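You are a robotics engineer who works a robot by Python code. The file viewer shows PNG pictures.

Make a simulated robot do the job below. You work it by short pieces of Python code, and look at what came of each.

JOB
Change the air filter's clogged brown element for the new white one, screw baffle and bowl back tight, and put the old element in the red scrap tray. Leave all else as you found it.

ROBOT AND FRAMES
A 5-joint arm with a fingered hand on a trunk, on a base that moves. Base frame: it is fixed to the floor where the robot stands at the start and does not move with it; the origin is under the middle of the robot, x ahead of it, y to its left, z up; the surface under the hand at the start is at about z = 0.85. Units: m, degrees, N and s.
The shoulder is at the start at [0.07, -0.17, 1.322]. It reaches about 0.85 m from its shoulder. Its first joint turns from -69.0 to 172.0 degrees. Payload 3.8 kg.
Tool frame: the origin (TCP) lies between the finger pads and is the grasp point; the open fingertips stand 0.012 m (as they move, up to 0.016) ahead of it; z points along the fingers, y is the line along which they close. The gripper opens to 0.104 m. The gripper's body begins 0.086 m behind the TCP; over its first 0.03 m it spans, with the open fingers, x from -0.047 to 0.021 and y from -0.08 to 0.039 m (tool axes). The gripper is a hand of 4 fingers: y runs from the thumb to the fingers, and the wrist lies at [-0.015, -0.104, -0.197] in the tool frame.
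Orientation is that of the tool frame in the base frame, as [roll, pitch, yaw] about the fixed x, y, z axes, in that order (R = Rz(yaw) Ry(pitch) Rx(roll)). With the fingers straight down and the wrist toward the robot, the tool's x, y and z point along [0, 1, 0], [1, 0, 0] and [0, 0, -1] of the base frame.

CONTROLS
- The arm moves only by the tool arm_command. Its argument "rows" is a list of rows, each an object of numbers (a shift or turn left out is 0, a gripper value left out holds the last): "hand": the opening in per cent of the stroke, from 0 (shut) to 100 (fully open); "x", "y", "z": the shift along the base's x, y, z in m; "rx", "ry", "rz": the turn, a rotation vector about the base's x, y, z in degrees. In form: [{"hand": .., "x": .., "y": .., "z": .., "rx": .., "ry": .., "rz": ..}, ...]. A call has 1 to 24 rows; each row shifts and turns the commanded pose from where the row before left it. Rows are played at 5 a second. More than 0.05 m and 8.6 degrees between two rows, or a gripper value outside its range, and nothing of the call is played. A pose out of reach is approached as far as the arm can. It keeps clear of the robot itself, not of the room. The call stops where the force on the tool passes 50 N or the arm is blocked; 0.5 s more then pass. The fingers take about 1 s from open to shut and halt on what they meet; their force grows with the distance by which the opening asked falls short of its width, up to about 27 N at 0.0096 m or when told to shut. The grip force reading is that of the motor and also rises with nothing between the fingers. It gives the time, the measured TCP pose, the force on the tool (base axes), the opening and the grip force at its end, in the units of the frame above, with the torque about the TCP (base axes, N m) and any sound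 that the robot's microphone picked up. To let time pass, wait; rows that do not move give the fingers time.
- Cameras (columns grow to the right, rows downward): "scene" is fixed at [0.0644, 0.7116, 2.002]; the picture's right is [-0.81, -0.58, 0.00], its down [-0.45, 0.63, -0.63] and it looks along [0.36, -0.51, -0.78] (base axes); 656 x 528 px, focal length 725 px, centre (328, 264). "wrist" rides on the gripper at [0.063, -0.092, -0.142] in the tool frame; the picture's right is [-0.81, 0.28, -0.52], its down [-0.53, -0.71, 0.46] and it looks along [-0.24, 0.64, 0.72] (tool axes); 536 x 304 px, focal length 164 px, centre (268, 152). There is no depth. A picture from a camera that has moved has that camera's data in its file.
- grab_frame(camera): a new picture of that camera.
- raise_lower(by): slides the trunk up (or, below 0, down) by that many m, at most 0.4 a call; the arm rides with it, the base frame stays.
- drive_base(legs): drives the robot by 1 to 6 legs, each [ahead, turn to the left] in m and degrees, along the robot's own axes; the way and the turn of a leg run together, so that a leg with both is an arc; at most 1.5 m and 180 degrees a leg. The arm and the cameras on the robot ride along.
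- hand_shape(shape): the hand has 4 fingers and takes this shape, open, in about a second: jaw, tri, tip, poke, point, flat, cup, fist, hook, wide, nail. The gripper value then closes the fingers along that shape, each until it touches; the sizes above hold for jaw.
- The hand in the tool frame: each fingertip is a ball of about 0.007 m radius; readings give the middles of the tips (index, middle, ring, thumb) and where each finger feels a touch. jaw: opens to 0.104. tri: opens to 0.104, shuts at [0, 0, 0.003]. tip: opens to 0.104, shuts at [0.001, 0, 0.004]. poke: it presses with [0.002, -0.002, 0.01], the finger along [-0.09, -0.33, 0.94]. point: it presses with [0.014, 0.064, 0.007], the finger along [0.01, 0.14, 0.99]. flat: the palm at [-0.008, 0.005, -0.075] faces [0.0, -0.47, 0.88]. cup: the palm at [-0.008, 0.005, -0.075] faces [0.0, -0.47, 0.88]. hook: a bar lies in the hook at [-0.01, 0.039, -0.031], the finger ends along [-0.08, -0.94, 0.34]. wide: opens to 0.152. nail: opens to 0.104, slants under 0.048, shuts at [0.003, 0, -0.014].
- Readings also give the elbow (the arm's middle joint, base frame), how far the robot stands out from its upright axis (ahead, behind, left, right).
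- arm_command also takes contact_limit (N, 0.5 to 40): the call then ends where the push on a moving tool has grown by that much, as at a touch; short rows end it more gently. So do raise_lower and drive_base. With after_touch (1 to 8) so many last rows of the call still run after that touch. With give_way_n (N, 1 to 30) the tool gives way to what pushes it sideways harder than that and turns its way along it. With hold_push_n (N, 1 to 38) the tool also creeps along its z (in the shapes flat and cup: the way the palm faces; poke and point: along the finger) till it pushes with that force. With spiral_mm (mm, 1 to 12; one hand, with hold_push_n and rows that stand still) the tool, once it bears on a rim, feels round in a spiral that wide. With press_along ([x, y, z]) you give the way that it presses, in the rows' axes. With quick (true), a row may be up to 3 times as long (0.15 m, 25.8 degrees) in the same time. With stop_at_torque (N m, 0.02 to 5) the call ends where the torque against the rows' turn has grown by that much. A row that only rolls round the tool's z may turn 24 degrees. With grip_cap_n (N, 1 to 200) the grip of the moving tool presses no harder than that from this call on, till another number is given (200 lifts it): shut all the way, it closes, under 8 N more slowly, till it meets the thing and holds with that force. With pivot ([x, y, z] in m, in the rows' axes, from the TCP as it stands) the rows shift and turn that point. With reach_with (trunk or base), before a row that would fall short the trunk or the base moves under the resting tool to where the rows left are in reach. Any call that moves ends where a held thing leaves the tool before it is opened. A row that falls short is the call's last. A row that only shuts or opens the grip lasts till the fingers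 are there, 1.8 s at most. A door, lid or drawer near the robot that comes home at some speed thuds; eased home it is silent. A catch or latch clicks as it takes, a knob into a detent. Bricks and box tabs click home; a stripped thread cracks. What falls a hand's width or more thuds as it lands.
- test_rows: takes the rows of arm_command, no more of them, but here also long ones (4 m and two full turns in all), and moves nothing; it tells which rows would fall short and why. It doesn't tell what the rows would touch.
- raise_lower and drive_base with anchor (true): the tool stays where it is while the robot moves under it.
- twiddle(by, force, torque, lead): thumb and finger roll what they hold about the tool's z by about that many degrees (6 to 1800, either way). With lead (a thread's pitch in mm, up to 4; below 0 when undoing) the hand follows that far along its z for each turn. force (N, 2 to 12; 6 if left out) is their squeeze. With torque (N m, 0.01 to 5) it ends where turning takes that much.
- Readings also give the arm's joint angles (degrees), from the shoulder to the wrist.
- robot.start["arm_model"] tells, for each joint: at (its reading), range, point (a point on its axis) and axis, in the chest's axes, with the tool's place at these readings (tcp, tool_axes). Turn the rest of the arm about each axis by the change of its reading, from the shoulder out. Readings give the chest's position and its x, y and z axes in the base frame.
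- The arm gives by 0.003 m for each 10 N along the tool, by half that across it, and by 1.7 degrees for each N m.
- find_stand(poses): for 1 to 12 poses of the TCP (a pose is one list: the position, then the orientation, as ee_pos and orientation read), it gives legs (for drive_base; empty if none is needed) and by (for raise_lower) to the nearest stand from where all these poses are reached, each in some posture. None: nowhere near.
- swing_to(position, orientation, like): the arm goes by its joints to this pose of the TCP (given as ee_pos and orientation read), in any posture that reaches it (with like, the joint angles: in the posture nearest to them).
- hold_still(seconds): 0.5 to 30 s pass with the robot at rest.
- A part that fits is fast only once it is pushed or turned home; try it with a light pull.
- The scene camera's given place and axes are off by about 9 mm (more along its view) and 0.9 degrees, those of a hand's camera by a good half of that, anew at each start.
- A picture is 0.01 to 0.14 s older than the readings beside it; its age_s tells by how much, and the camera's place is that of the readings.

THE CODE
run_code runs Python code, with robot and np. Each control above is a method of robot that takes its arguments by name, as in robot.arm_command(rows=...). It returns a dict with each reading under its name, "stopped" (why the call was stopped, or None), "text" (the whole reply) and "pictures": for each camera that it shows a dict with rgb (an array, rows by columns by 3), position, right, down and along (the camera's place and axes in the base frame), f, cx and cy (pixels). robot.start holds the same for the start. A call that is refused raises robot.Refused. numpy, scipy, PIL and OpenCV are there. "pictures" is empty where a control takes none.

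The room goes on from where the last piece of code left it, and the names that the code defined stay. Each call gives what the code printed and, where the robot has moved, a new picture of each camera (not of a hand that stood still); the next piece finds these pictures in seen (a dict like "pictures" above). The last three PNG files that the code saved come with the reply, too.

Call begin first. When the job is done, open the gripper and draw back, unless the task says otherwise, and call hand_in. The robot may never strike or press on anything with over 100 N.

Request:
begin()

```text
The code runs in /workdir/runs/start0.
clock: 0.0
ee_pos: [0.5635, -0.4469, 1.0292]
orientation: [180.0, 0.1, 90.0]
wrist_force: [-0.2, 0.0, -0.4]
ft_torque: [0.01, 0.01, -0.02]
gripper_width: 0.1036
finger_force: 0.1
shape: jaw
fingertips: [[0.0066, 0.0573, 0.003], [-0.0115, 0.0592, 0.0039], [-0.0286, 0.0588, -0.0006], [0.0, -0.0597, 0.0016]]
joint angles: [-53.0, 130.9, 0.0, 86.8, 0.0, 3.2, 130.9]
elbow: [0.2638, -0.4269, 1.4335]
trunk travel left (down, up): [-0.775, 0.165]
robot x, y, heading: [0.0049, 0.0012, -0.2]
stands out: [0.639, 0.272, 0.309, 0.517]
chest position: [0.0002, -0.0011, 1.3214]
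chest axes: [[1.0, 0.0, -0.0001], [0.0, 1.0, 0.0003], [0.0001, -0.0003, 1.0]]
at 0 s; pictures: scene, wrist
```

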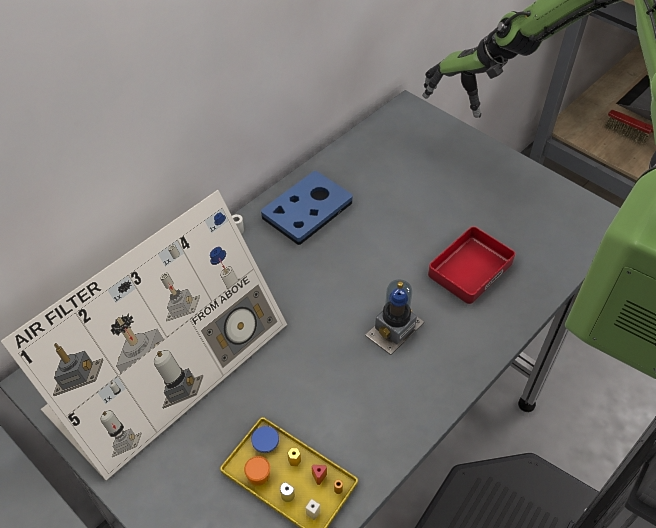

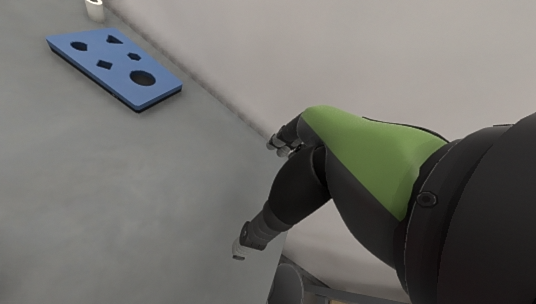

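```python
from PIL import Image
import cv2, json
st=robot.start
print(st.keys())
print(st['arm_model'])
for k,v in st['pictures'].items():
    print(k,{a:b for a,b in v.items() if a!='rgb'})
def crop(img,x0,y0,x1,y1,s,name):
    im=Image.fromarray(np.asarray(img).astype(np.uint8)).crop((x0,y0,x1,y1))
    im=im.resize(((x1-x0)*s,(y1-y0)*s),Image.BICUBIC); im.save(name)
sc=st['pictures']['scene']['rgb']
crop(sc,0,180,300,490,4,'a.png')
crop(sc,350,260,440,365,9,'b.png')
```

```text
dict_keys(['stopped', 'text', 'clock', 'ee_pos', 'orientation', 'wrist_force', 'ft_torque', 'gripper_width', 'finger_force', 'shape', 'fingertips', 'joint angles', 'elbow', 'trunk travel left (down, up)', 'robot x, y, heading', 'stands out', 'chest position', 'chest axes', 'pictures', 'arm_model'])
{'at': [-53.0, 130.92, 0.0, 86.77, 0.0, 3.23, 130.92], 'range': [[-66.0, 170.0], [-23.0, 147.0], [0.0, 0.0], [2.0, 144.0], [0.0, 0.0], [-115.0, 115.0], [-172.0, 172.0]], 'point': [[0.0699, -0.1001, 0.0001], [0.0699, -0.1692, 0.0001], [0.1232, -0.2462, 0.0403], [0.2654, -0.4257, 0.1104], [0.337, -0.452, 0.0531], [0.4586, -0.4602, -0.0963], [0.4917, -0.4603, -0.1402]], 'axis': [[0.0, -1.0, 0.0003], [-0.6019, 0.0002, 0.7986], [0.0, 0.0, 0.0], [0.6034, 0.6552, 0.4546], [0.0, 0.0, 0.0], [0.6034, 0.6552, 0.4546], [0.6019, -0.0003, -0.7986]], 'slides': [False, False, False, False, False, False, False], 'tcp': [0.563, -0.4453, -0.2936], 'tool_axes': [[0.0, 1.0, -0.0003], [1.0, 0.0, 0.0001], [0.0001, -0.0003, -1.0]]}
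scene {'position': array([0.0644, 0.7116, 2.002 ]), 'right': array([-0.8143, -0.5805,  0.    ]), 'down': array([-0.4526,  0.6349, -0.6262]), 'along': array([ 0.3635, -0.5099, -0.7796]), 'f': 725.3, 'cx': 328.0, 'cy': 264.0, 'age_s': 0.067}
wrist {'position': array([ 0.4709, -0.3825,  1.1708]), 'right': array([ 0.2742, -0.8111,  0.5167]), 'down': array([-0.7147, -0.5313, -0.455 ]), 'along': array([ 0.6436, -0.2445, -0.7253]), 'f': 164.0, 'cx': 268.0, 'cy': 152.0, 'age_s': 0.035}
at 0 s; pictures: a.png, b.png
```

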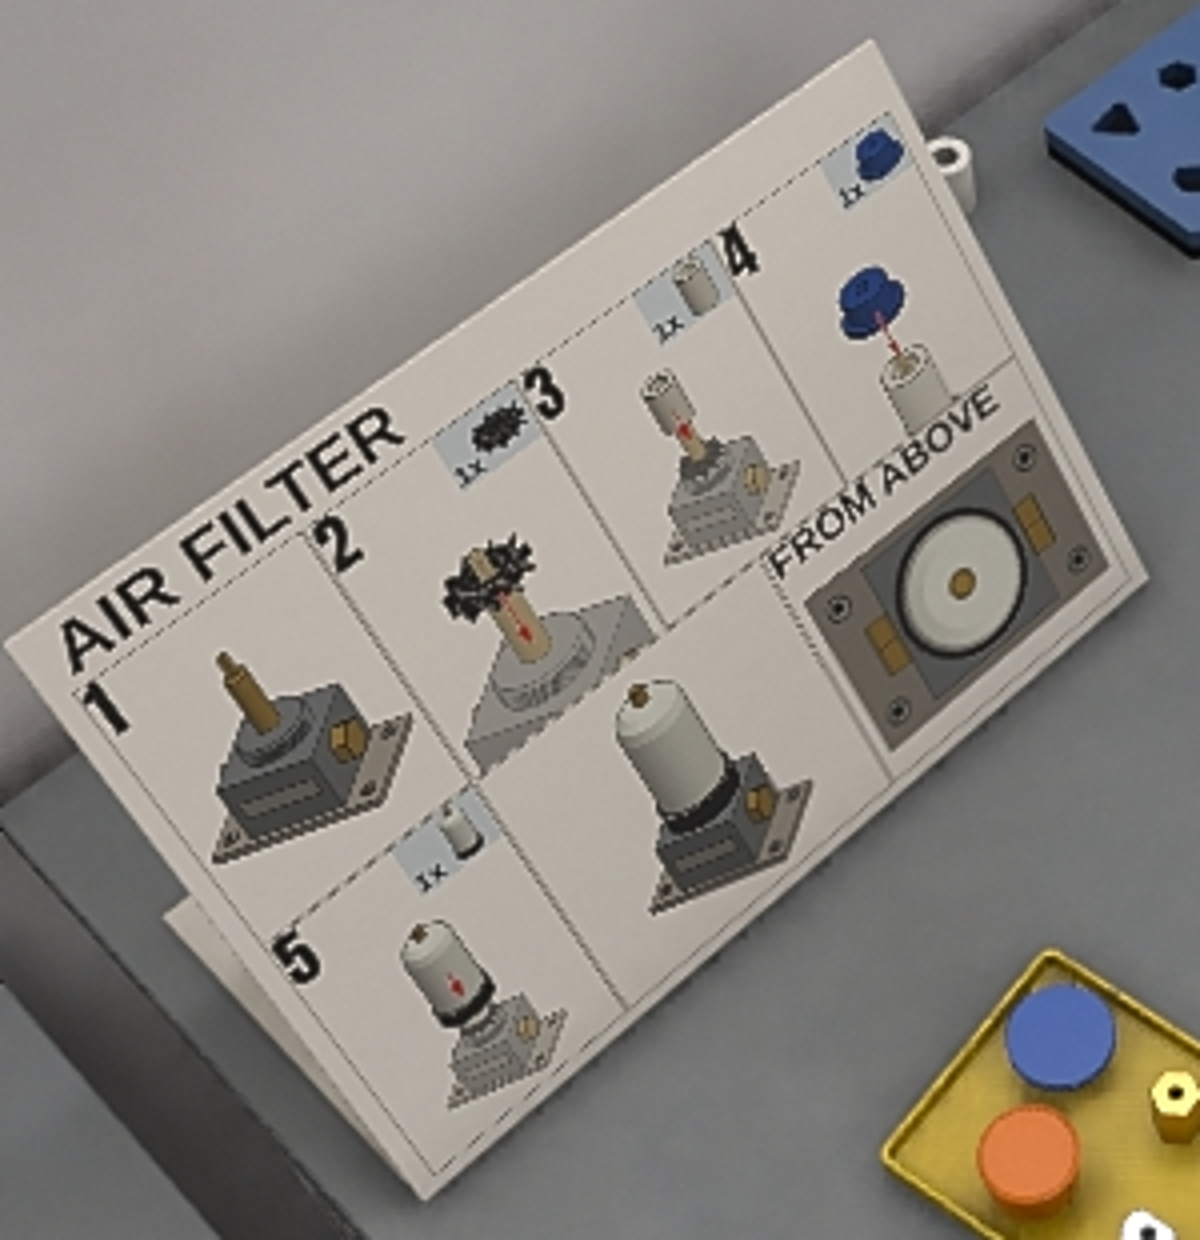

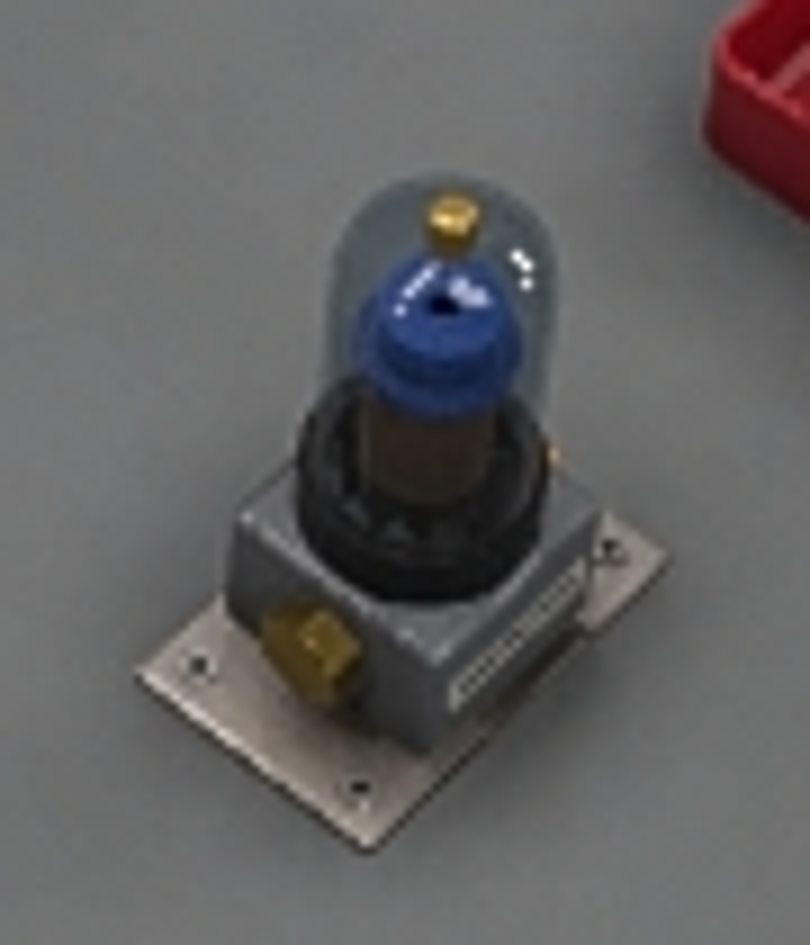

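```python
from scipy.spatial.transform import Rotation as Rot
def ray(c,u,v):
    d=np.array(c['along'])+np.array(c['right'])*(u-c['cx'])/c['f']+np.array(c['down'])*(v-c['cy'])/c['f']
    return np.array(c['position']),d/np.linalg.norm(d)
def onz(c,u,v,z):
    p,d=ray(c,u,v); return p+d*(z-p[2])/d[2]
def proj(c,P):
    q=np.array(P)-np.array(c['position']); z=q@c['along']
    return np.array([c['cx']+c['f']*(q@c['right'])/z, c['cy']+c['f']*(q@c['down'])/z])
def tri(rays):
    A=np.zeros((3,3));b=np.zeros(3)
    for p,d in rays:
        M=np.eye(3)-np.outer(d,d);A+=M;b+=M@p
    X=np.linalg.solve(A,b)
    return X,[np.linalg.norm(np.cross(X-p,d)) for p,d in rays]
np.set_printoptions(precision=4,suppress=True)
S=st['pictures']['scene'];W=st['pictures']['wrist']
for n,(u,v) in dict(c1=(350+135/9,260+675/9),c2=(350+368/9,260+850/9),c3=(350+670/9,260+555/9)).items():
    print(n,onz(S,u,v,0.853))
for z in (0.95,0.97,0.99): print('top',onz(S,350+452/9,260+212/9,z))
print('white',onz(S,237,219,0.88))
print('tray',[onz(S,u,v,0.875) for u,v in [(472,226),(516,254),(471,296),(428,266)]])
print('blue',[onz(S,u,v,0.87) for u,v in [(318,170),(353,195),(298,239),(261,213)]])
print('board',[onz(S,u,v,0.85) for u,v in [(287,325),(107,479),(41,409)]])
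print('table',[onz(S,u,v,0.85) for u,v in [(405,90),(582,283),(360,527),(0,380)]])
print('yellow',[onz(S,u,v,0.865) for u,v in [(263,417),(358,478),(221,468)]])
crop(sc,200,160,380,280,6,'a.png')
crop(W['rgb'],0,0,268,152,4,'b.png')
print(tri([ray(S,237,219),ray(W,94,-2)]))
```

```text
c1 [0.4438 0.0593 0.853 ]
c2 [0.3812 0.0671 0.853 ]
c3 [ 0.3681 -0.0318  0.853 ]
top [ 0.4213 -0.0156  0.95  ]
top [ 0.4145 -0.0018  0.97  ]
top [0.4077 0.012  0.99  ]
white [ 0.8123 -0.0101  0.88  ]
tray [array([ 0.4048, -0.282 ,  0.875 ]), array([ 0.2963, -0.2665,  0.875 ]), array([ 0.3199, -0.121 ,  0.875 ]), array([ 0.425 , -0.1368,  0.875 ])]
blue [array([ 0.7668, -0.2352,  0.87  ]), array([ 0.6594, -0.2165,  0.87  ]), array([ 0.6808, -0.0467,  0.87  ]), array([ 0.7885, -0.0593,  0.87  ])]
board [array([0.5786, 0.1251, 0.85  ]), array([0.6342, 0.5388, 0.85  ]), array([0.8223, 0.5165, 0.85  ])]
table [array([ 0.7703, -0.6133,  0.85  ]), array([ 0.1606, -0.2965,  0.85  ]), array([0.2515, 0.3622, 0.85  ]), array([0.9278, 0.5206, 0.85  ])]
yellow [array([0.4897, 0.3076, 0.865 ]), array([0.2958, 0.303 , 0.865 ]), array([0.4883, 0.4193, 0.865 ])]
(array([ 0.8119, -0.0083,  0.8855]), [np.float64(0.002791604456723203), np.float64(0.002791604456723317)])
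at 0 s; pictures: a.png, b.png
```

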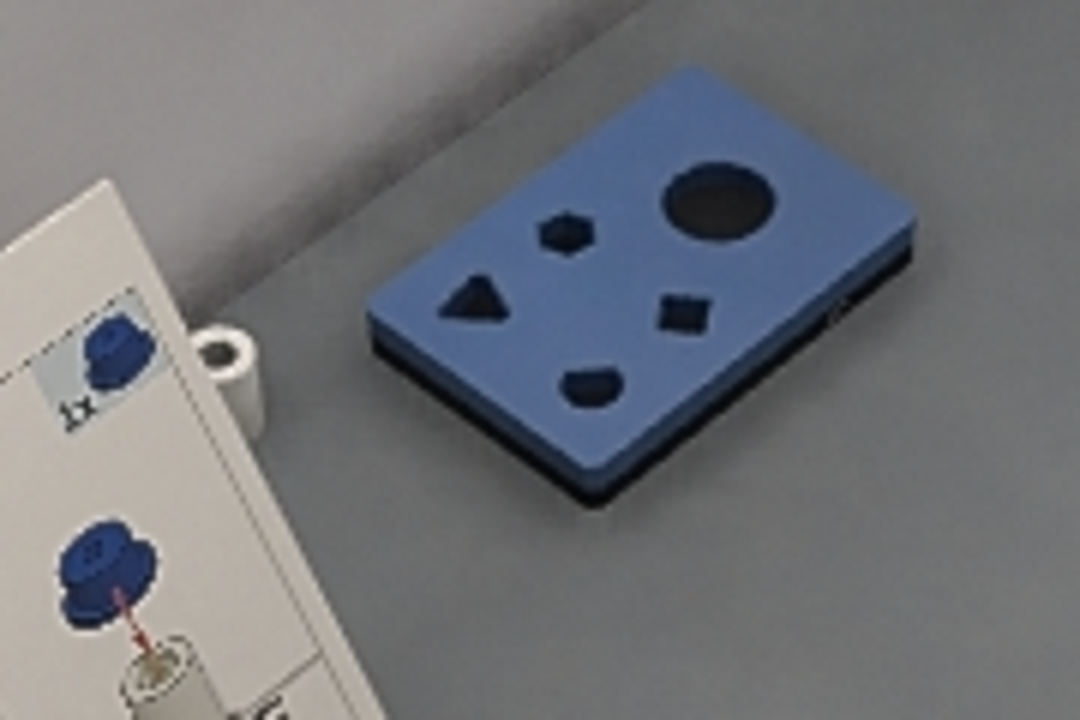

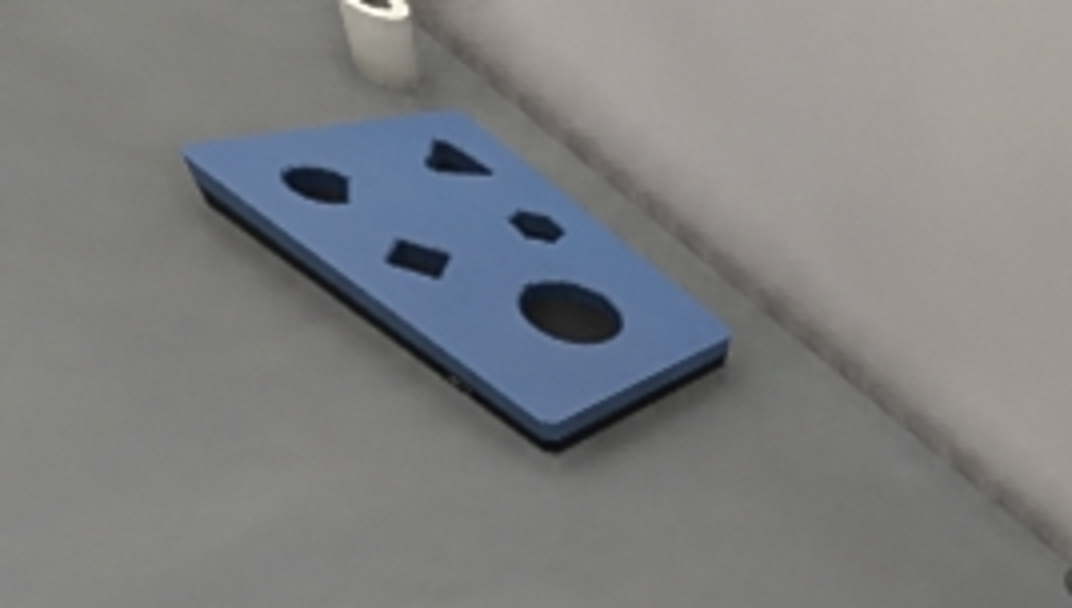

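```python
def show(r,keys=('clock','ee_pos','orientation','wrist_force','ft_torque','gripper_width','finger_force','joint angles','chest position','stopped')):
    print({k:r.get(k) for k in keys})
for P in ([0.41,0.01,1.05],[0.41,0.01,0.95],[0.41,0.01,0.90],[0.812,-0.01,0.87],[0.36,-0.2,0.88],[0.5,-0.1,0.87]):
    for yaw in (60,90,120,150):
        try:
            r=robot.find_stand(poses=[P+[180,0,yaw]])
            print(P,yaw,r['text'][:200].replace('\n',' | '))
        except Exception as e: print(P,yaw,e)
```

```text
[0.41, 0.01, 1.05] 60 legs: [[0.0, -63.4], [-0.3354, 0.0], [0.0, 63.4]] | by: 0.0
[0.41, 0.01, 1.05] 90 legs: [[0.0, -18.4], [-0.2372, 0.0], [0.0, 33.4]] | by: 0.0
[0.41, 0.01, 1.05] 120 legs: [[0.0, -90.0], [-0.225, 0.0], [0.0, 90.0]] | by: 0.0
[0.41, 0.01, 1.05] 150 legs: [[0.0, 63.4], [0.1677, 0.0], [0.0, -48.4]] | by: 0.1
[0.41, 0.01, 0.95] 60 legs: None | by: None
[0.41, 0.01, 0.95] 90 legs: [[0.0, -90.0], [-0.15, 0.0], [0.0, 105.0]] | by: 0.1
[0.41, 0.01, 0.95] 120 legs: [[0.0, -90.0], [-0.225, 0.0], [0.0, 90.0]] | by: -0.1
[0.41, 0.01, 0.95] 150 legs: [[0.0, 63.4], [0.1677, 0.0], [0.0, -48.4]] | by: 0.0
[0.41, 0.01, 0.9] 60 legs: [[0.0, -90.0], [-0.3, 0.0], [0.0, 90.0]] | by: 0.0
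[0.41, 0.01, 0.9] 90 legs: [[0.0, 71.6], [0.2372, 0.0], [0.0, -56.6]] | by: 0.0
[0.41, 0.01, 0.9] 120 legs: [[0.075, 0.0], [0.0, 30.0]] | by: 0.0
[0.41, 0.01, 0.9] 150 legs: None | by: None
[0.812, -0.01, 0.87] 60 legs: [[0.0, 45.0], [0.3182, 0.0], [0.0, -30.0]] | by: 0.0
[0.812, -0.01, 0.87] 90 legs: [[0.0, 33.7], [0.2704, 0.0], [0.0, -33.7]] | by: 0.0
[0.812, -0.01, 0.87] 120 legs: [[0.0, 45.0], [0.2121, 0.0], [0.0, -15.0]] | by: -0.1
[0.812, -0.01, 0.87] 150 legs: [[0.0, 26.6], [0.1677, 0.0], [0.0, 3.4]] | by: -0.2
[0.36, -0.2, 0.88] 60 legs: [[0.0, 63.4], [0.1677, 0.0], [0.0, -63.4]] | by: 0.0
[0.36, -0.2, 0.88] 90 legs: [[0.0, -90.0], [-0.075, 0.0], [0.0, 90.0]] | by: -0.1
[0.36, -0.2, 0.88] 120 legs: [[-0.15, 0.0], [0.0, 15.0]] | by: -0.1
[0.36, -0.2, 0.88] 150 legs: None | by: None
[0.5, -0.1, 0.87] 60 legs: [[0.0, -71.6], [-0.2372, 0.0], [0.0, 71.6]] | by: 0.0
[0.5, -0.1, 0.87] 90 legs: [[0.0, 15.0]] | by: 0.0
[0.5, -0.1, 0.87] 120 legs: [[0.0, -90.0], [0.15, 0.0], [0.0, 105.0]] | by: 0.0
[0.5, -0.1, 0.87] 150 legs: [[0.0, 45.0], [0.3182, 0.0], [0.0, -45.0]] | by: 0.0
at 0 s; pictures: scene, wrist
```

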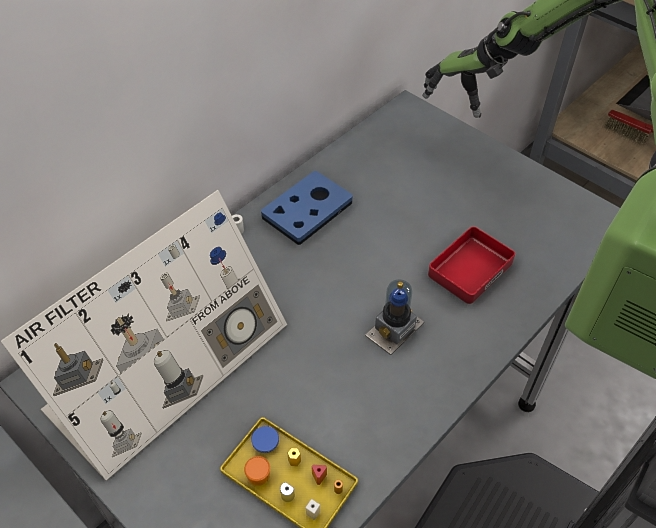

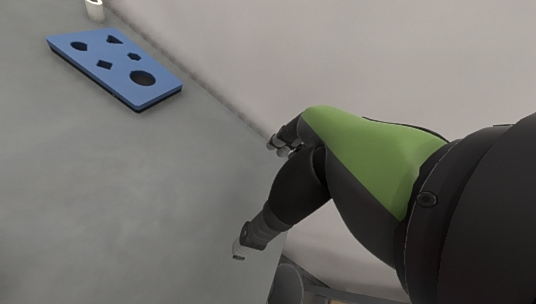

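```python
from scipy.optimize import least_squares
AM=st['arm_model']
q0=np.array(AM['at']);PT=np.array(AM['point']);AX=np.array(AM['axis']);RG=np.array(AM['range'])
idx=[0,1,3,5,6]
tcp0=np.array(AM['tcp']);R0=np.array(AM['tool_axes']).T
def fk(q5,full=False):
    R=np.eye(3);t=np.zeros(3);pts=[]
    for k,i in enumerate(idx):
        a=AX[i]/np.linalg.norm(AX[i])
        Ri=Rot.from_rotvec(a*np.radians(q5[k]-q0[i])).as_matrix()
        pts.append(R@PT[i]+t)
        t=R@(PT[i]-Ri@PT[i])+t;R=R@Ri
    if full: return R@tcp0+t,R@R0,pts
    return R@tcp0+t,R@R0
def Rof(o): return Rot.from_euler('xyz',o,degrees=True).as_matrix()
def Oof(R): return Rot.from_matrix(R).as_euler('xyz',degrees=True)
lo=np.r_[RG[idx,0],1.3214-0.775];hi=np.r_[RG[idx,1],1.3214+0.165]
def ik(P,R,base=(0,0,0),n=12,seed=None):
    Rb=Rot.from_euler('z',base[2],degrees=True).as_matrix()
    Pl=Rb.T@(np.array(P)-np.array([base[0],base[1],0]));Rl=Rb.T@R
    def f(x):
        p,r=fk(x[:5]);p=p+[0,0,x[5]]
        return np.r_[(p-Pl)*100,Rot.from_matrix(r@Rl.T).as_rotvec()*20]
    sols=[];rng=np.random.default_rng(0)
    for k in range(n):
        x0=lo+(hi-lo)*rng.uniform(.05,.95,6) if (seed is None or k) else np.clip(seed,lo+1e-3,hi-1e-3)
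        s=least_squares(f,x0,bounds=(lo,hi),x_scale=[50]*5+[.3],max_nfev=60)
        if s.cost<1e-3 and not any(np.abs(s.x-y).max()<1 for y in sols): sols.append(s.x)
    return sols
import time;t=time.time()
for yaw in range(0,360,15):
    print(yaw,[np.round(s,2).tolist() for s in ik([0.41,0.01,0.93],Rof([180,0,yaw]),n=6)])
print(time.time()-t)
```

```text
0 []
15 []
30 []
45 []
60 []
75 []
90 []
105 []
120 []
135 []
150 []
165 []
180 []
195 []
210 []
225 []
240 []
255 []
270 []
285 []
300 []
315 []
330 []
345 []
16.24027180671692
at 0 s; pictures: none, as the robot has not moved
```

```python
def rotm(a,deg): return Rot.from_rotvec(np.outer(np.radians(deg),a/np.linalg.norm(a))).as_matrix()
rng=np.random.default_rng(1);N=400000
q1=rng.uniform(*RG[0],N);q2=rng.uniform(*RG[1],N);q4=rng.uniform(*RG[3],N)
Ra=rotm(AX[0],q1-q0[0]);Rb_=rotm(AX[1],q2-q0[1]);Rc=rotm(AX[3],q4-q0[3])
def app(R,p0,X): return np.einsum('nij,nj->ni',R,X-p0)+p0
Wr=app(Ra,PT[0],app(Rb_,PT[1],app(Rc,PT[3],np.tile(PT[5],(N,1)))))
R3=Ra@Rb_@Rc
n=R3@AX[5];d0=R3@AX[6];e0=np.cross(n,d0)
out=[]
A=np.hypot(d0[:,2],e0[:,2]);ph=np.arctan2(e0[:,2],d0[:,2]);ok=A>0.7986
wt=R0.T@(PT[5]-tcp0);print(wt)
for sg in (1,-1):
    th=ph+sg*np.arccos(np.clip(-0.7986/A,-1,1));th=(th+np.pi)%(2*np.pi)-np.pi
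    q6=np.degrees(th)+q0[5]
    d=d0*np.cos(th)[:,None]+e0*np.sin(th)[:,None]
    psi=np.arctan2(d[:,1],d[:,0])
    ty=np.c_[np.cos(psi),np.sin(psi),0*psi];tx=np.c_[-np.sin(psi),np.cos(psi),0*psi]
    P=Wr-wt[0]*tx-wt[1]*ty+wt[2]*np.array([0,0,1])
    m=ok&(np.abs(q6)<115)
    out.append(np.c_[P,np.degrees(psi)+90,q1,q2,q4,q6][m])
WS=np.vstack(out);print(WS.shape)
m=(WS[:,2]<-0.15)&(WS[:,2]>0.93-1.486)
Z=WS[m]
for y in np.arange(0.1,-0.56,-0.05):
    s='%5.2f '%y
    for x in np.arange(0.3,0.81,0.05):
        k=(abs(Z[:,0]-x)<.008)&(abs(Z[:,1]-y)<.008)
        s+=('%4d..%-4d'%(Z[k,3].min(),Z[k,3].max()) if k.any() else '    --    ')
    print(s)
print(np.arange(0.3,0.81,0.05))
crop(sc,400,150,656,528,3,'a.png')
```

```text
[-0.015  -0.1044 -0.1973]
(265833, 8)
 0.10     --        --        --        --        --     128..129  124..129  120..128  118..124  111..115     --    
 0.05     --     244..244  251..254  -89..267  -87..123  120..127  118..129  114..124  113..119  110..114     --    
 0.00     --        --     113..255  115..269  -89..269  113..126  111..120  108..117  107..113  105..109     --    
-0.05  102..104  104..117  105..124  105..265  -89..269  -84..114  104..111  103..109  101..106  100..103     --    
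-0.10   95..101   97..104   97..108   97..107  -89..269  -87..103   97..101   95..100   95..99    95..97    93..95  
-0.15   89..187   89..157   89..93    89..268  -89..269  -89..92    89..91    89..91    89..91    89..91    89..91  
-0.20   80..213   76..208   74..176   75..129  -89..269   78..269   79..84    80..84    81..85    83..85    84..86  
-0.25   68..206   63..216   59..211   62..131  -89..269   66..268   69..76    71..78    74..78    77..79    80..82  
-0.30   52..179   42..202   45..220  -83..212  -89..269   56..264   59..68    63..70    67..73    70..74      --    
-0.35   26..166   25..189   33..210  -89..220  -89..269   42..128   49..108   55..64    60..67    65..69      --    
-0.40  -50..153  -62..176   14..193  -89..269   26..269   33..122   41..110   48..94    54..62    61..66      --    
-0.45  -38..153  -52..176  -68..188  -88..269   15..255   23..127   33..106   42..88    49..57    60..66      --    
-0.50   42..156  -43..162  -88..182  -89..269    5..100   16..111   27..95    37..86    47..77      --        --    
-0.55   41..158  -79..167  -89..266  -27..163   -2..115   11..110   23..95    35..77    49..58      --        --    
[0.3  0.35 0.4  0.45 0.5  0.55 0.6  0.65 0.7  0.75 0.8 ]
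at 0 s; pictures: a.png
```

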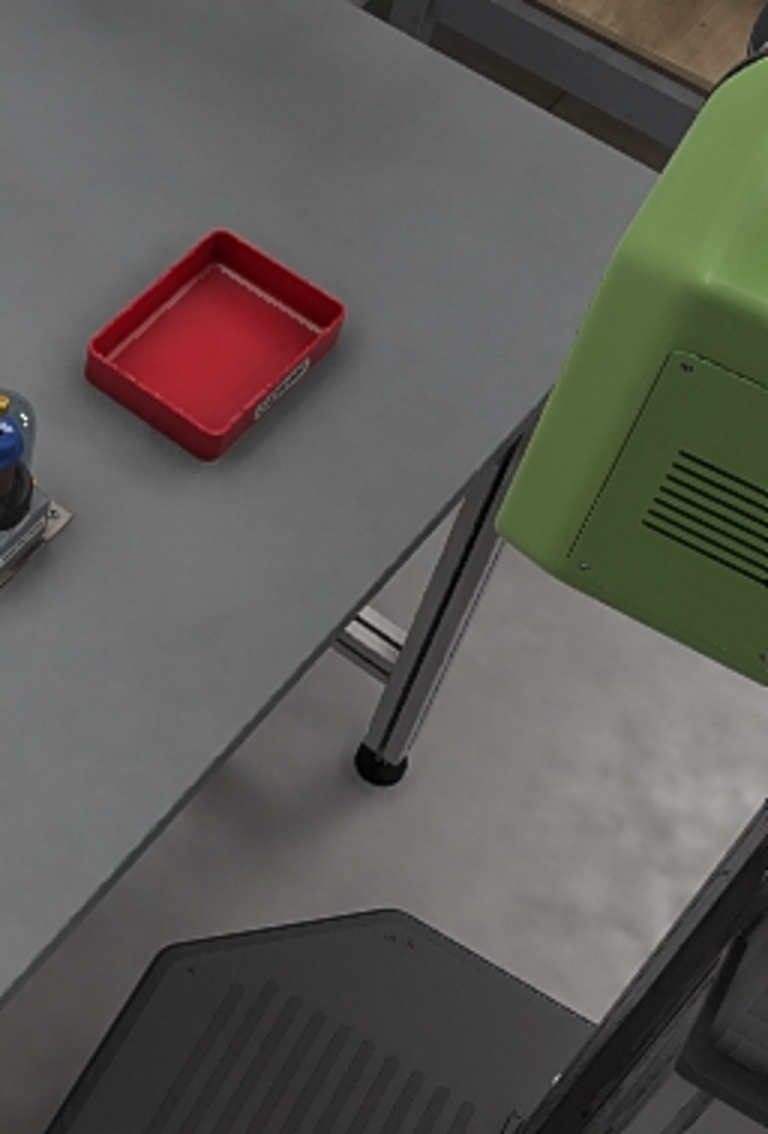

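```python
def line(x,y,yaws,zmin=-0.7,zmax=-0.1):
    s='%.2f %.2f: '%(x,y)
    k=(abs(WS[:,0]-x)<.012)&(abs(WS[:,1]-y)<.012)&(WS[:,2]>zmin)&(WS[:,2]<zmax)
    Z=WS[k]
    for yw in yaws:
        kk=abs((Z[:,3]-yw+180)%360-180)<2.5
        s+=(' [%5.2f %5.2f]'%(Z[kk,2].min(),Z[kk,2].max()) if kk.any() else '      --      ')
    print(s)
yaws=range(30,151,15);print(list(yaws))
for x in (0.35,0.42,0.5,0.56,0.62):
    for y in (-0.25,-0.35,-0.45,-0.53):
        line(x,y,yaws)
for rows in ([{'rz':30}],[{'rz':-30}],[{'z':-0.05}],[{'z':-0.1}],[{'y':0.05}],[{'x':-0.05}],[{'rz':10}],[{'rz':20}]):
    print(rows,robot.test_rows(rows=rows)['text'])
```

```text
[30, 45, 60, 75, 90, 105, 120, 135, 150]
0.35 -0.25:       --            --            --       [-0.62 -0.36]      --       [-0.34 -0.33]      --       [-0.37 -0.35] [-0.36 -0.35]
0.35 -0.35:  [-0.36 -0.36] [-0.47 -0.44] [-0.59 -0.51] [-0.40 -0.38] [-0.41 -0.41] [-0.42 -0.42]      --       [-0.43 -0.42] [-0.42 -0.41]
0.35 -0.45:  [-0.53 -0.53] [-0.62 -0.58] [-0.44 -0.43]      --       [-0.46 -0.46]      --            --       [-0.44 -0.43] [-0.42 -0.42]
0.35 -0.53:  [-0.64 -0.64]      --       [-0.46 -0.45] [-0.45 -0.45] [-0.46 -0.46] [-0.44 -0.44] [-0.44 -0.43] [-0.40 -0.40] [-0.38 -0.38]
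0.42 -0.25:       --            --       [-0.36 -0.31] [-0.63 -0.46] [-0.33 -0.31] [-0.31 -0.29] [-0.30 -0.30]      --            --      
0.42 -0.35:  [-0.37 -0.36] [-0.47 -0.40] [-0.64 -0.55] [-0.39 -0.38] [-0.38 -0.38] [-0.37 -0.37]      --       [-0.35 -0.35] [-0.35 -0.34]
0.42 -0.45:  [-0.54 -0.50] [-0.64 -0.58] [-0.42 -0.42] [-0.41 -0.41]      --            --       [-0.38 -0.38] [-0.37 -0.36] [-0.36 -0.33]
0.42 -0.53:  [-0.63 -0.59]      --       [-0.43 -0.42] [-0.42 -0.40] [-0.41 -0.40]      --       [-0.37 -0.37] [-0.34 -0.33] [-0.32 -0.31]
0.50 -0.25:       --            --       [-0.29 -0.29] [-0.67 -0.47]      --       [-0.26 -0.24] [-0.23 -0.16] [-0.18 -0.10]      --      
0.50 -0.35:       --       [-0.42 -0.28] [-0.60 -0.50] [-0.38 -0.38] [-0.34 -0.33] [-0.30 -0.30] [-0.27 -0.27] [-0.23 -0.23]      --      
0.50 -0.45:  [-0.46 -0.44] [-0.61 -0.56]      --       [-0.38 -0.37]      --       [-0.31 -0.31] [-0.29 -0.29] [-0.26 -0.26] [-0.21 -0.18]
0.50 -0.53:  [-0.58 -0.55]      --            --       [-0.37 -0.36] [-0.34 -0.33] [-0.29 -0.29] [-0.24 -0.24]      --            --      
0.56 -0.25:       --            --            --       [-0.68 -0.41]      --            --            --            --            --      
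0.56 -0.35:       --       [-0.33 -0.22] [-0.60 -0.45] [-0.37 -0.37] [-0.31 -0.29] [-0.26 -0.23] [-0.20 -0.14]      --            --      
0.56 -0.45:  [-0.41 -0.17] [-0.55 -0.51]      --       [-0.36 -0.34] [-0.30 -0.29] [-0.26 -0.26] [-0.22 -0.14]      --            --      
0.56 -0.53:  [-0.50 -0.47] [-0.57 -0.57]      --       [-0.32 -0.32] [-0.28 -0.26] [-0.22 -0.18] [-0.11 -0.10]      --            --      
0.62 -0.25:       --            --            --       [-0.61 -0.14]      --            --            --            --            --      
0.62 -0.35:       --            --       [-0.55 -0.12]      --       [-0.26 -0.26] [-0.14 -0.14]      --            --            --      
0.62 -0.45:       --       [-0.51 -0.11]      --       [-0.33 -0.32] [-0.24 -0.20] [-0.15 -0.11]      --            --            --      
0.62 -0.53:  [-0.38 -0.18] [-0.51 -0.47]      --       [-0.27 -0.26] [-0.18 -0.12]      --            --            --            --      
[{'rz': 30}] would fall short: row 1 (row 1: the arm can't take that pose from this posture; short by 0.001 m and 29.0 degrees; no clear posture reaches the last pose from here; it does with the tool turned by [-14.0, 4.0, 0.0] degrees about the base axes; with reach_with the robot looks for a place from which the rows are in reach)
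fingertips at the last pose, as now bent (base frame): [[0.61, -0.411, 1.025], [0.62, -0.426, 1.024], [0.628, -0.44, 1.028], [0.512, -0.475, 1.026]]
[{'rz': -30}] would fall short: row 1 (row 1: the arm can't take that pose from this posture; short by 0.001 m and 29.0 degrees; no clear posture reaches the last pose from here; it does with the tool turned by [-15.0, -26.0, 0.0] degrees about the base axes; with reach_with the robot looks for a place from which the rows are in reach)
fingertips at the last pose, as now bent (base frame): [[0.616, -0.469, 1.025], [0.609, -0.485, 1.024], [0.6, -0.499, 1.028], [0.512, -0.416, 1.026]]
[{'z': -0.05}] would fall short: row 1 (row 1: the arm can't take that pose from this posture; short by 0.047 m and 0.0 degrees; the last pose is in reach with the trunk moved by -0.05 m; with reach_with the robot looks for a place from which the rows are in reach)
fingertips at the last pose, as now bent (base frame): [[0.621, -0.44, 0.975], [0.622, -0.457, 0.974], [0.622, -0.474, 0.978], [0.504, -0.446, 0.976]]
[{'z': -0.1}] would fall short: row 1 (row 1: the arm can't take that pose from this posture; short by 0.097 m and 0.0 degrees; the last pose is in reach with the trunk moved by -0.1 m; with reach_with the robot looks for a place from which the rows are in reach)
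fingertips at the last pose, as now bent (base frame): [[0.621, -0.44, 0.925], [0.622, -0.457, 0.924], [0.622, -0.474, 0.928], [0.504, -0.446, 0.926]]
[{'y': 0.05}] every row is in reach
fingertips at the last pose, as now bent (base frame): [[0.621, -0.39, 1.025], [0.622, -0.407, 1.024], [0.622, -0.424, 1.028], [0.504, -0.396, 1.026]]
[{'x': -0.05}] would fall short: row 1 (row 1: the arm can't take that pose from this posture; short by 0.048 m and 0.0 degrees; no clear posture reaches the last pose from here; it does with the tool turned by [15.0, 0.0, 0.0] degrees about the base axes; with reach_with the robot looks for a place from which the rows are in reach)
fingertips at the last pose, as now bent (base frame): [[0.571, -0.44, 1.025], [0.572, -0.457, 1.024], [0.572, -0.474, 1.028], [0.454, -0.446, 1.026]]
[{'rz': 10}] would fall short: row 1 (row 1: the arm can't take that pose from this posture; short by 0.001 m and 9.0 degrees; no clear posture reaches the last pose from here; it does with the base 0.2 m ahead and 0.0 to the left and the trunk moved by 0.15; with reach_with the robot looks for a place from which the rows are in reach)
fingertips at the last pose, as now bent (base frame): [[0.619, -0.43, 1.025], [0.623, -0.446, 1.024], [0.626, -0.463, 1.028], [0.505, -0.456, 1.026]]
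[{'rz': 20}] would fall short: row 1 (row 1: the arm can't take that pose from this posture; short by 0.001 m and 19.0 degrees; no clear posture reaches the last pose from here; with reach_with the robot looks for a place from which the rows are in reach)
fingertips at the last pose, as now bent (base frame): [[0.616, -0.42, 1.025], [0.622, -0.436, 1.024], [0.628, -0.452, 1.028], [0.508, -0.466, 1.026]]
at 0 s; pictures: scene, wrist
```

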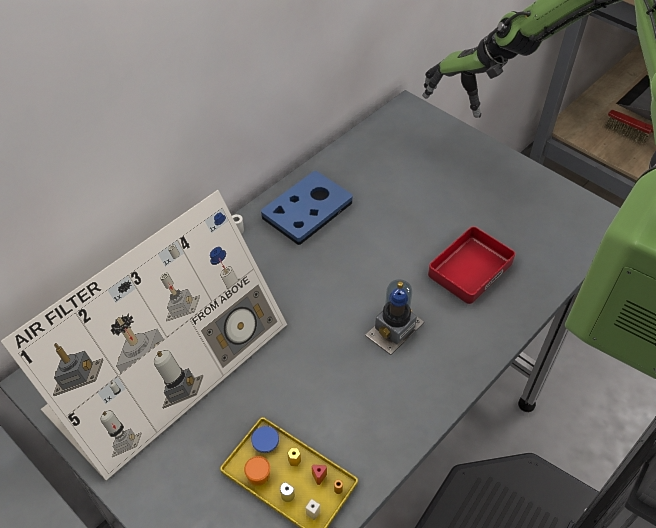

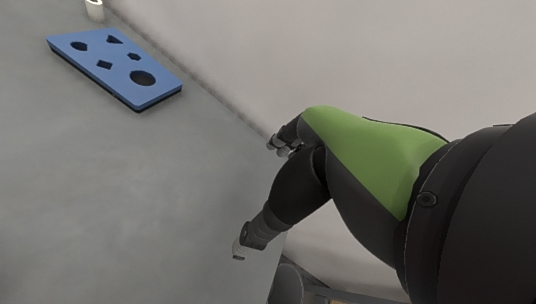

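```python
def q7for(q1,q2,q4,q6):
    p,R=fk([q1,q2,q4,q6,q0[6]])
    _,R2=fk([q1,q2,q4,q6,q0[6]+10]);a=Rot.from_matrix(R2@R.T).as_rotvec();a/=np.linalg.norm(a)
    u=R[:,2]-a*(a@R[:,2]);v=np.array([0,0,-1.]);v=v-a*(a@v)
    return (q0[6]+np.degrees(np.arctan2(a@np.cross(u,v),u@v))+180)%360-180
def jac(q):
    p,R=fk(q);J=np.zeros((6,5))
    for k in range(5):
        d=np.array(q,float);d[k]+=0.01;p2,R2=fk(d)
        J[:3,k]=(p2-p)/0.01*1000;J[3:,k]=np.degrees(Rot.from_matrix(R2@R.T).as_rotvec())/0.01
    return J
# vectorised null wrench
m=(WS[:,2]<-0.12)&(WS[:,2]>-0.56)&(WS[:,0]>0.2)
Z=WS[m];q1,q2,q4,q6=Z[:,4:8].T;n_=len(Z)
Ra=rotm(AX[0],q1-q0[0]);Rb_=rotm(AX[1],q2-q0[1]);Rc=rotm(AX[3],q4-q0[3]);Rd=rotm(AX[5],q6-q0[5])
T=lambda v:np.tile(v,(n_,1))
axes=[T(AX[0]),Ra@AX[1],Ra@Rb_@AX[3],Ra@Rb_@Rc@AX[5],Ra@Rb_@Rc@Rd@AX[6]]
pw=app(Ra,PT[0],app(Rb_,PT[1],app(Rc,PT[3],T(PT[5]))))
pts=[T(PT[0]),app(Ra,PT[0],T(PT[1])),app(Ra,PT[0],app(Rb_,PT[1],T(PT[3]))),pw,pw]
J=np.stack([np.c_[np.cross(a,Z[:,:3]-p)*1000*np.pi/180,a] for a,p in zip(axes,pts)],2)
U,Sv,Vt=np.linalg.svd(J);w=U[:,:,5]
den=np.linalg.norm(w[:,:2],axis=1)*1+np.linalg.norm(w[:,3:5],axis=1)*1
cost=(abs(w[:,2])*10+abs(w[:,5])*15)/den
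o=np.argsort(cost)
for i in o[:40]: print(np.round(Z[i],3),round(cost[i],2),np.round(w[i],3),round(Sv[i,4],3))
```

```text
[  0.328  -0.853  -0.192   9.808  81.034  69.155   8.15  -58.774] 0.04 [ 0.098 -0.262 -0.005  0.91   0.307 -0.   ] 0.384
[  0.32   -0.856  -0.184  10.121  82.026  70.005   8.586 -59.512] 0.06 [ 0.094 -0.262 -0.     0.912  0.302  0.004] 0.395
[  0.284  -0.419  -0.503  55.96  -44.152  56.169 115.281 -49.191] 0.06 [-0.098  0.016  0.001 -0.499 -0.861 -0.004] 0.395
[  0.31   -0.86   -0.177   9.768  82.609  71.015   9.329 -60.495] 0.06 [ 0.09  -0.261  0.005  0.914  0.298  0.002] 0.407
[  0.754  -0.428  -0.203  65.51   83.722  21.529  11.589 -58.809] 0.06 [ 0.261 -0.099 -0.001  0.296  0.913  0.005] 0.092
[  0.473  -0.779  -0.183  25.581  83.126  56.911  11.018 -60.648] 0.08 [ 0.152 -0.23   0.006  0.802  0.53   0.002] 0.297
[  0.468  -0.334  -0.128 196.232 -38.434 141.618  79.677  78.953] 0.08 [ 0.229  0.094 -0.001  0.828  0.503  0.005] 0.71
[  0.626  -0.644  -0.203  42.814  82.514  40.889  11.278 -58.89 ] 0.08 [ 0.213 -0.182 -0.002  0.616  0.737  0.006] 0.188
[  0.219  -0.884  -0.168   2.392  82.923  78.409   8.956 -61.099] 0.08 [ 0.056 -0.269  0.008  0.944  0.183 -0.002] 0.468
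[  0.468  -0.332  -0.121 196.479 -37.751 141.874  79.609  79.678] 0.08 [0.228 0.096 0.003 0.827 0.504 0.005] 0.709
[  0.561  -0.711  -0.195  34.554  82.473  48.196  11.459 -59.801] 0.08 [ 0.187 -0.206  0.002  0.702  0.656 -0.006] 0.234
[  0.237  -0.88   -0.18    2.449  81.567  76.659   7.784 -59.628] 0.09 [ 0.063 -0.271 -0.     0.94   0.198 -0.007] 0.448
[  0.745   0.107  -0.171 111.962  87.841 -20.979   9.665 -60.642] 0.09 [ 0.252  0.104  0.008 -0.452  0.849 -0.002] 0.095
[  0.451  -0.793  -0.205  21.034  80.476  58.42    9.321 -58.083] 0.1 [ 0.146 -0.241 -0.008  0.835  0.472  0.003] 0.297
[  0.466  -0.49   -0.127 191.526 -55.296 133.168  39.686 104.313] 0.1 [ 0.205 -0.095 -0.006  0.882  0.413 -0.004] 0.531
[  0.753  -0.429  -0.222  64.756  81.898  21.483  11.504 -57.062] 0.11 [ 0.266 -0.1   -0.01   0.301  0.91   0.002] 0.089
[  0.276  -0.305  -0.425  73.502 -47.746  57.232 139.388 -61.099] 0.11 [-0.137 -0.051  0.01  -0.158 -0.977 -0.001] 0.248
[  0.545  -0.725  -0.174  34.591  84.698  50.104  12.114 -61.908] 0.12 [ 0.177 -0.207  0.013  0.712  0.647 -0.001] 0.255
[  0.272  -0.465  -0.534  51.878 -43.117  55.063 104.566 -41.499] 0.12 [-0.09   0.027  0.007 -0.567 -0.818 -0.004] 0.459
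[  0.479  -0.366  -0.126 194.346 -41.563 140.042  71.437  83.855] 0.12 [ 0.221  0.051 -0.005  0.861  0.454 -0.007] 0.668
[  0.473  -0.471  -0.124 191.031 -52.534 134.315  44.781 100.918] 0.12 [ 0.207 -0.071 -0.006  0.888  0.404 -0.006] 0.551
[  0.691  -0.554  -0.184  53.916  85.003  32.589  11.852 -60.727] 0.13 [ 0.234 -0.145  0.008  0.472  0.837  0.005] 0.149
[  0.59   -0.682  -0.227  36.073  79.466  44.522  10.493 -56.587] 0.13 [ 0.203 -0.201 -0.015  0.684  0.671  0.001] 0.201
[  0.271  -0.872  -0.184   4.825  81.114  73.871   8.169 -59.552] 0.13 [ 0.076 -0.268 -0.001  0.929  0.242 -0.01 ] 0.425
[  0.497  -0.762  -0.174  29.139  84.29   54.771  11.983 -61.944] 0.13 [ 0.16  -0.221  0.013  0.767  0.58  -0.002] 0.287
[  0.327  -0.853  -0.188   9.565  80.922  69.252   9.002 -59.622] 0.14 [ 0.098 -0.261 -0.001  0.906  0.319 -0.011] 0.388
[  0.228  -0.882  -0.165   3.325  83.095  77.729   9.787 -61.856] 0.14 [ 0.059 -0.267  0.011  0.941  0.201 -0.004] 0.466
[  0.251  -0.877  -0.163   5.631  83.485  76.001  10.449 -62.344] 0.14 [ 0.067 -0.263  0.014  0.933  0.235 -0.002] 0.456
[  0.445  -0.797  -0.192  21.169  81.453  59.262  10.651 -59.9  ] 0.14 [ 0.143 -0.238  0.002  0.826  0.49  -0.011] 0.31
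[  0.461  -0.499  -0.129 190.684 -56.046 132.305  38.056 105.086] 0.14 [ 0.203 -0.105 -0.006  0.88   0.416  0.007] 0.53
[  0.471  -0.477  -0.141 190.275 -53.85  133.266  45.352  99.109] 0.15 [ 0.206 -0.076 -0.015  0.89   0.4   -0.002] 0.564
[  0.326  -0.854  -0.185  10.91   82.288  69.572   8.29  -59.206] 0.15 [ 0.096 -0.262 -0.002  0.911  0.304  0.011] 0.39
[  0.456  -0.789  -0.22   20.042  78.7    57.595   8.779 -56.753] 0.15 [ 0.15  -0.242 -0.016  0.836  0.469 -0.002] 0.285
[  0.565  -0.707  -0.178  36.483  84.312  48.016  12.141 -61.545] 0.15 [ 0.186 -0.201  0.011  0.686  0.675 -0.005] 0.24
[  0.474  -0.35   -0.123 195.999 -39.96  141.143  74.875  82.45 ] 0.15 [ 0.223  0.072 -0.001  0.848  0.474 -0.012] 0.682
[  0.506  -0.755  -0.222  25.566  78.904  53.025   9.589 -56.796] 0.15 [ 0.17  -0.229 -0.015  0.788  0.546 -0.003] 0.253
[  0.483  -0.427  -0.129 190.185 -47.371 136.245  57.218  91.768] 0.16 [ 0.213 -0.02  -0.01   0.889  0.405  0.005] 0.61
[  0.562  -0.711  -0.205  34.095  81.704  47.966  10.554 -58.429] 0.16 [ 0.188 -0.209 -0.005  0.72   0.635  0.01 ] 0.228
[  0.209  -0.886  -0.157   2.889  84.089  79.406  10.513 -62.826] 0.16 [ 0.051 -0.266  0.016  0.945  0.181  0.002] 0.483
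[  0.47   -0.478  -0.139 189.817 -53.701 133.107  44.978  99.388] 0.17 [ 0.206 -0.078 -0.014  0.89   0.4    0.004] 0.564
at 0 s; pictures: none, as the robot has not moved
```

```python
r=robot.arm_command(rows=[{'z':0.005}]*4);print(r['text'])
r=robot.arm_command(rows=[{'rz':3}]*4);print(r['text'])
```

```text
clock: 0.7
ee_pos: [0.5661, -0.4459, 1.032]
orientation: [179.8, -0.3, 90.1]
wrist_force: [-1.0, 0.2, 0.0]
ft_torque: [0.04, 0.0, -0.02]
gripper_width: 0.1036
finger_force: 0.1
shape: jaw
fingertips: [[0.0066, 0.0573, 0.003], [-0.0115, 0.0592, 0.0039], [-0.0286, 0.0588, -0.0006], [0.0, -0.0597, 0.0016]]
joint angles: [-52.7, 131.0, 0.0, 86.5, 0.0, 3.8, 131.0]
elbow: [0.2659, -0.4276, 1.4367]
out of reach, approached as far as the arm can: row 2 (row 2: the arm can't take that pose from this posture; short by 0.006 m and 0.0 degrees)
joints allow a turn about the tool's z of: [0.0, 0.0]
trunk travel left (down, up): [-0.775, 0.165]
robot x, y, heading: [0.0049, 0.0012, -0.2]
stands out: [0.641, 0.272, 0.309, 0.517]
chest position: [0.0001, -0.001, 1.3214]
chest axes: [[1.0, 0.0, 0.0], [0.0, 1.0, 0.0002], [0.0, -0.0002, 1.0]]
clock: 1.8
ee_pos: [0.5604, -0.4448, 1.0355]
orientation: [-179.7, 0.0, 94.1]
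wrist_force: [0.1, 0.6, -0.2]
ft_torque: [-0.02, 0.01, 0.0]
gripper_width: 0.1036
finger_force: 0.1
shape: jaw
fingertips: [[0.0066, 0.0573, 0.003], [-0.0115, 0.0592, 0.0039], [-0.0286, 0.0588, -0.0006], [0.0, -0.0597, 0.0016]]
joint angles: [-51.5, 130.0, 0.0, 86.3, 0.0, 6.7, 126.6]
elbow: [0.2582, -0.4314, 1.44]
joints allow a turn about the tool's z of: [0.0, 0.0]
trunk travel left (down, up): [-0.775, 0.165]
robot x, y, heading: [0.0049, 0.0012, -0.2]
stands out: [0.637, 0.272, 0.309, 0.522]
chest position: [0.0001, -0.0011, 1.3214]
chest axes: [[1.0, 0.0, 0.0], [0.0, 1.0, 0.0003], [0.0, -0.0003, 1.0]]
at 2 s; pictures: scene, wrist
```

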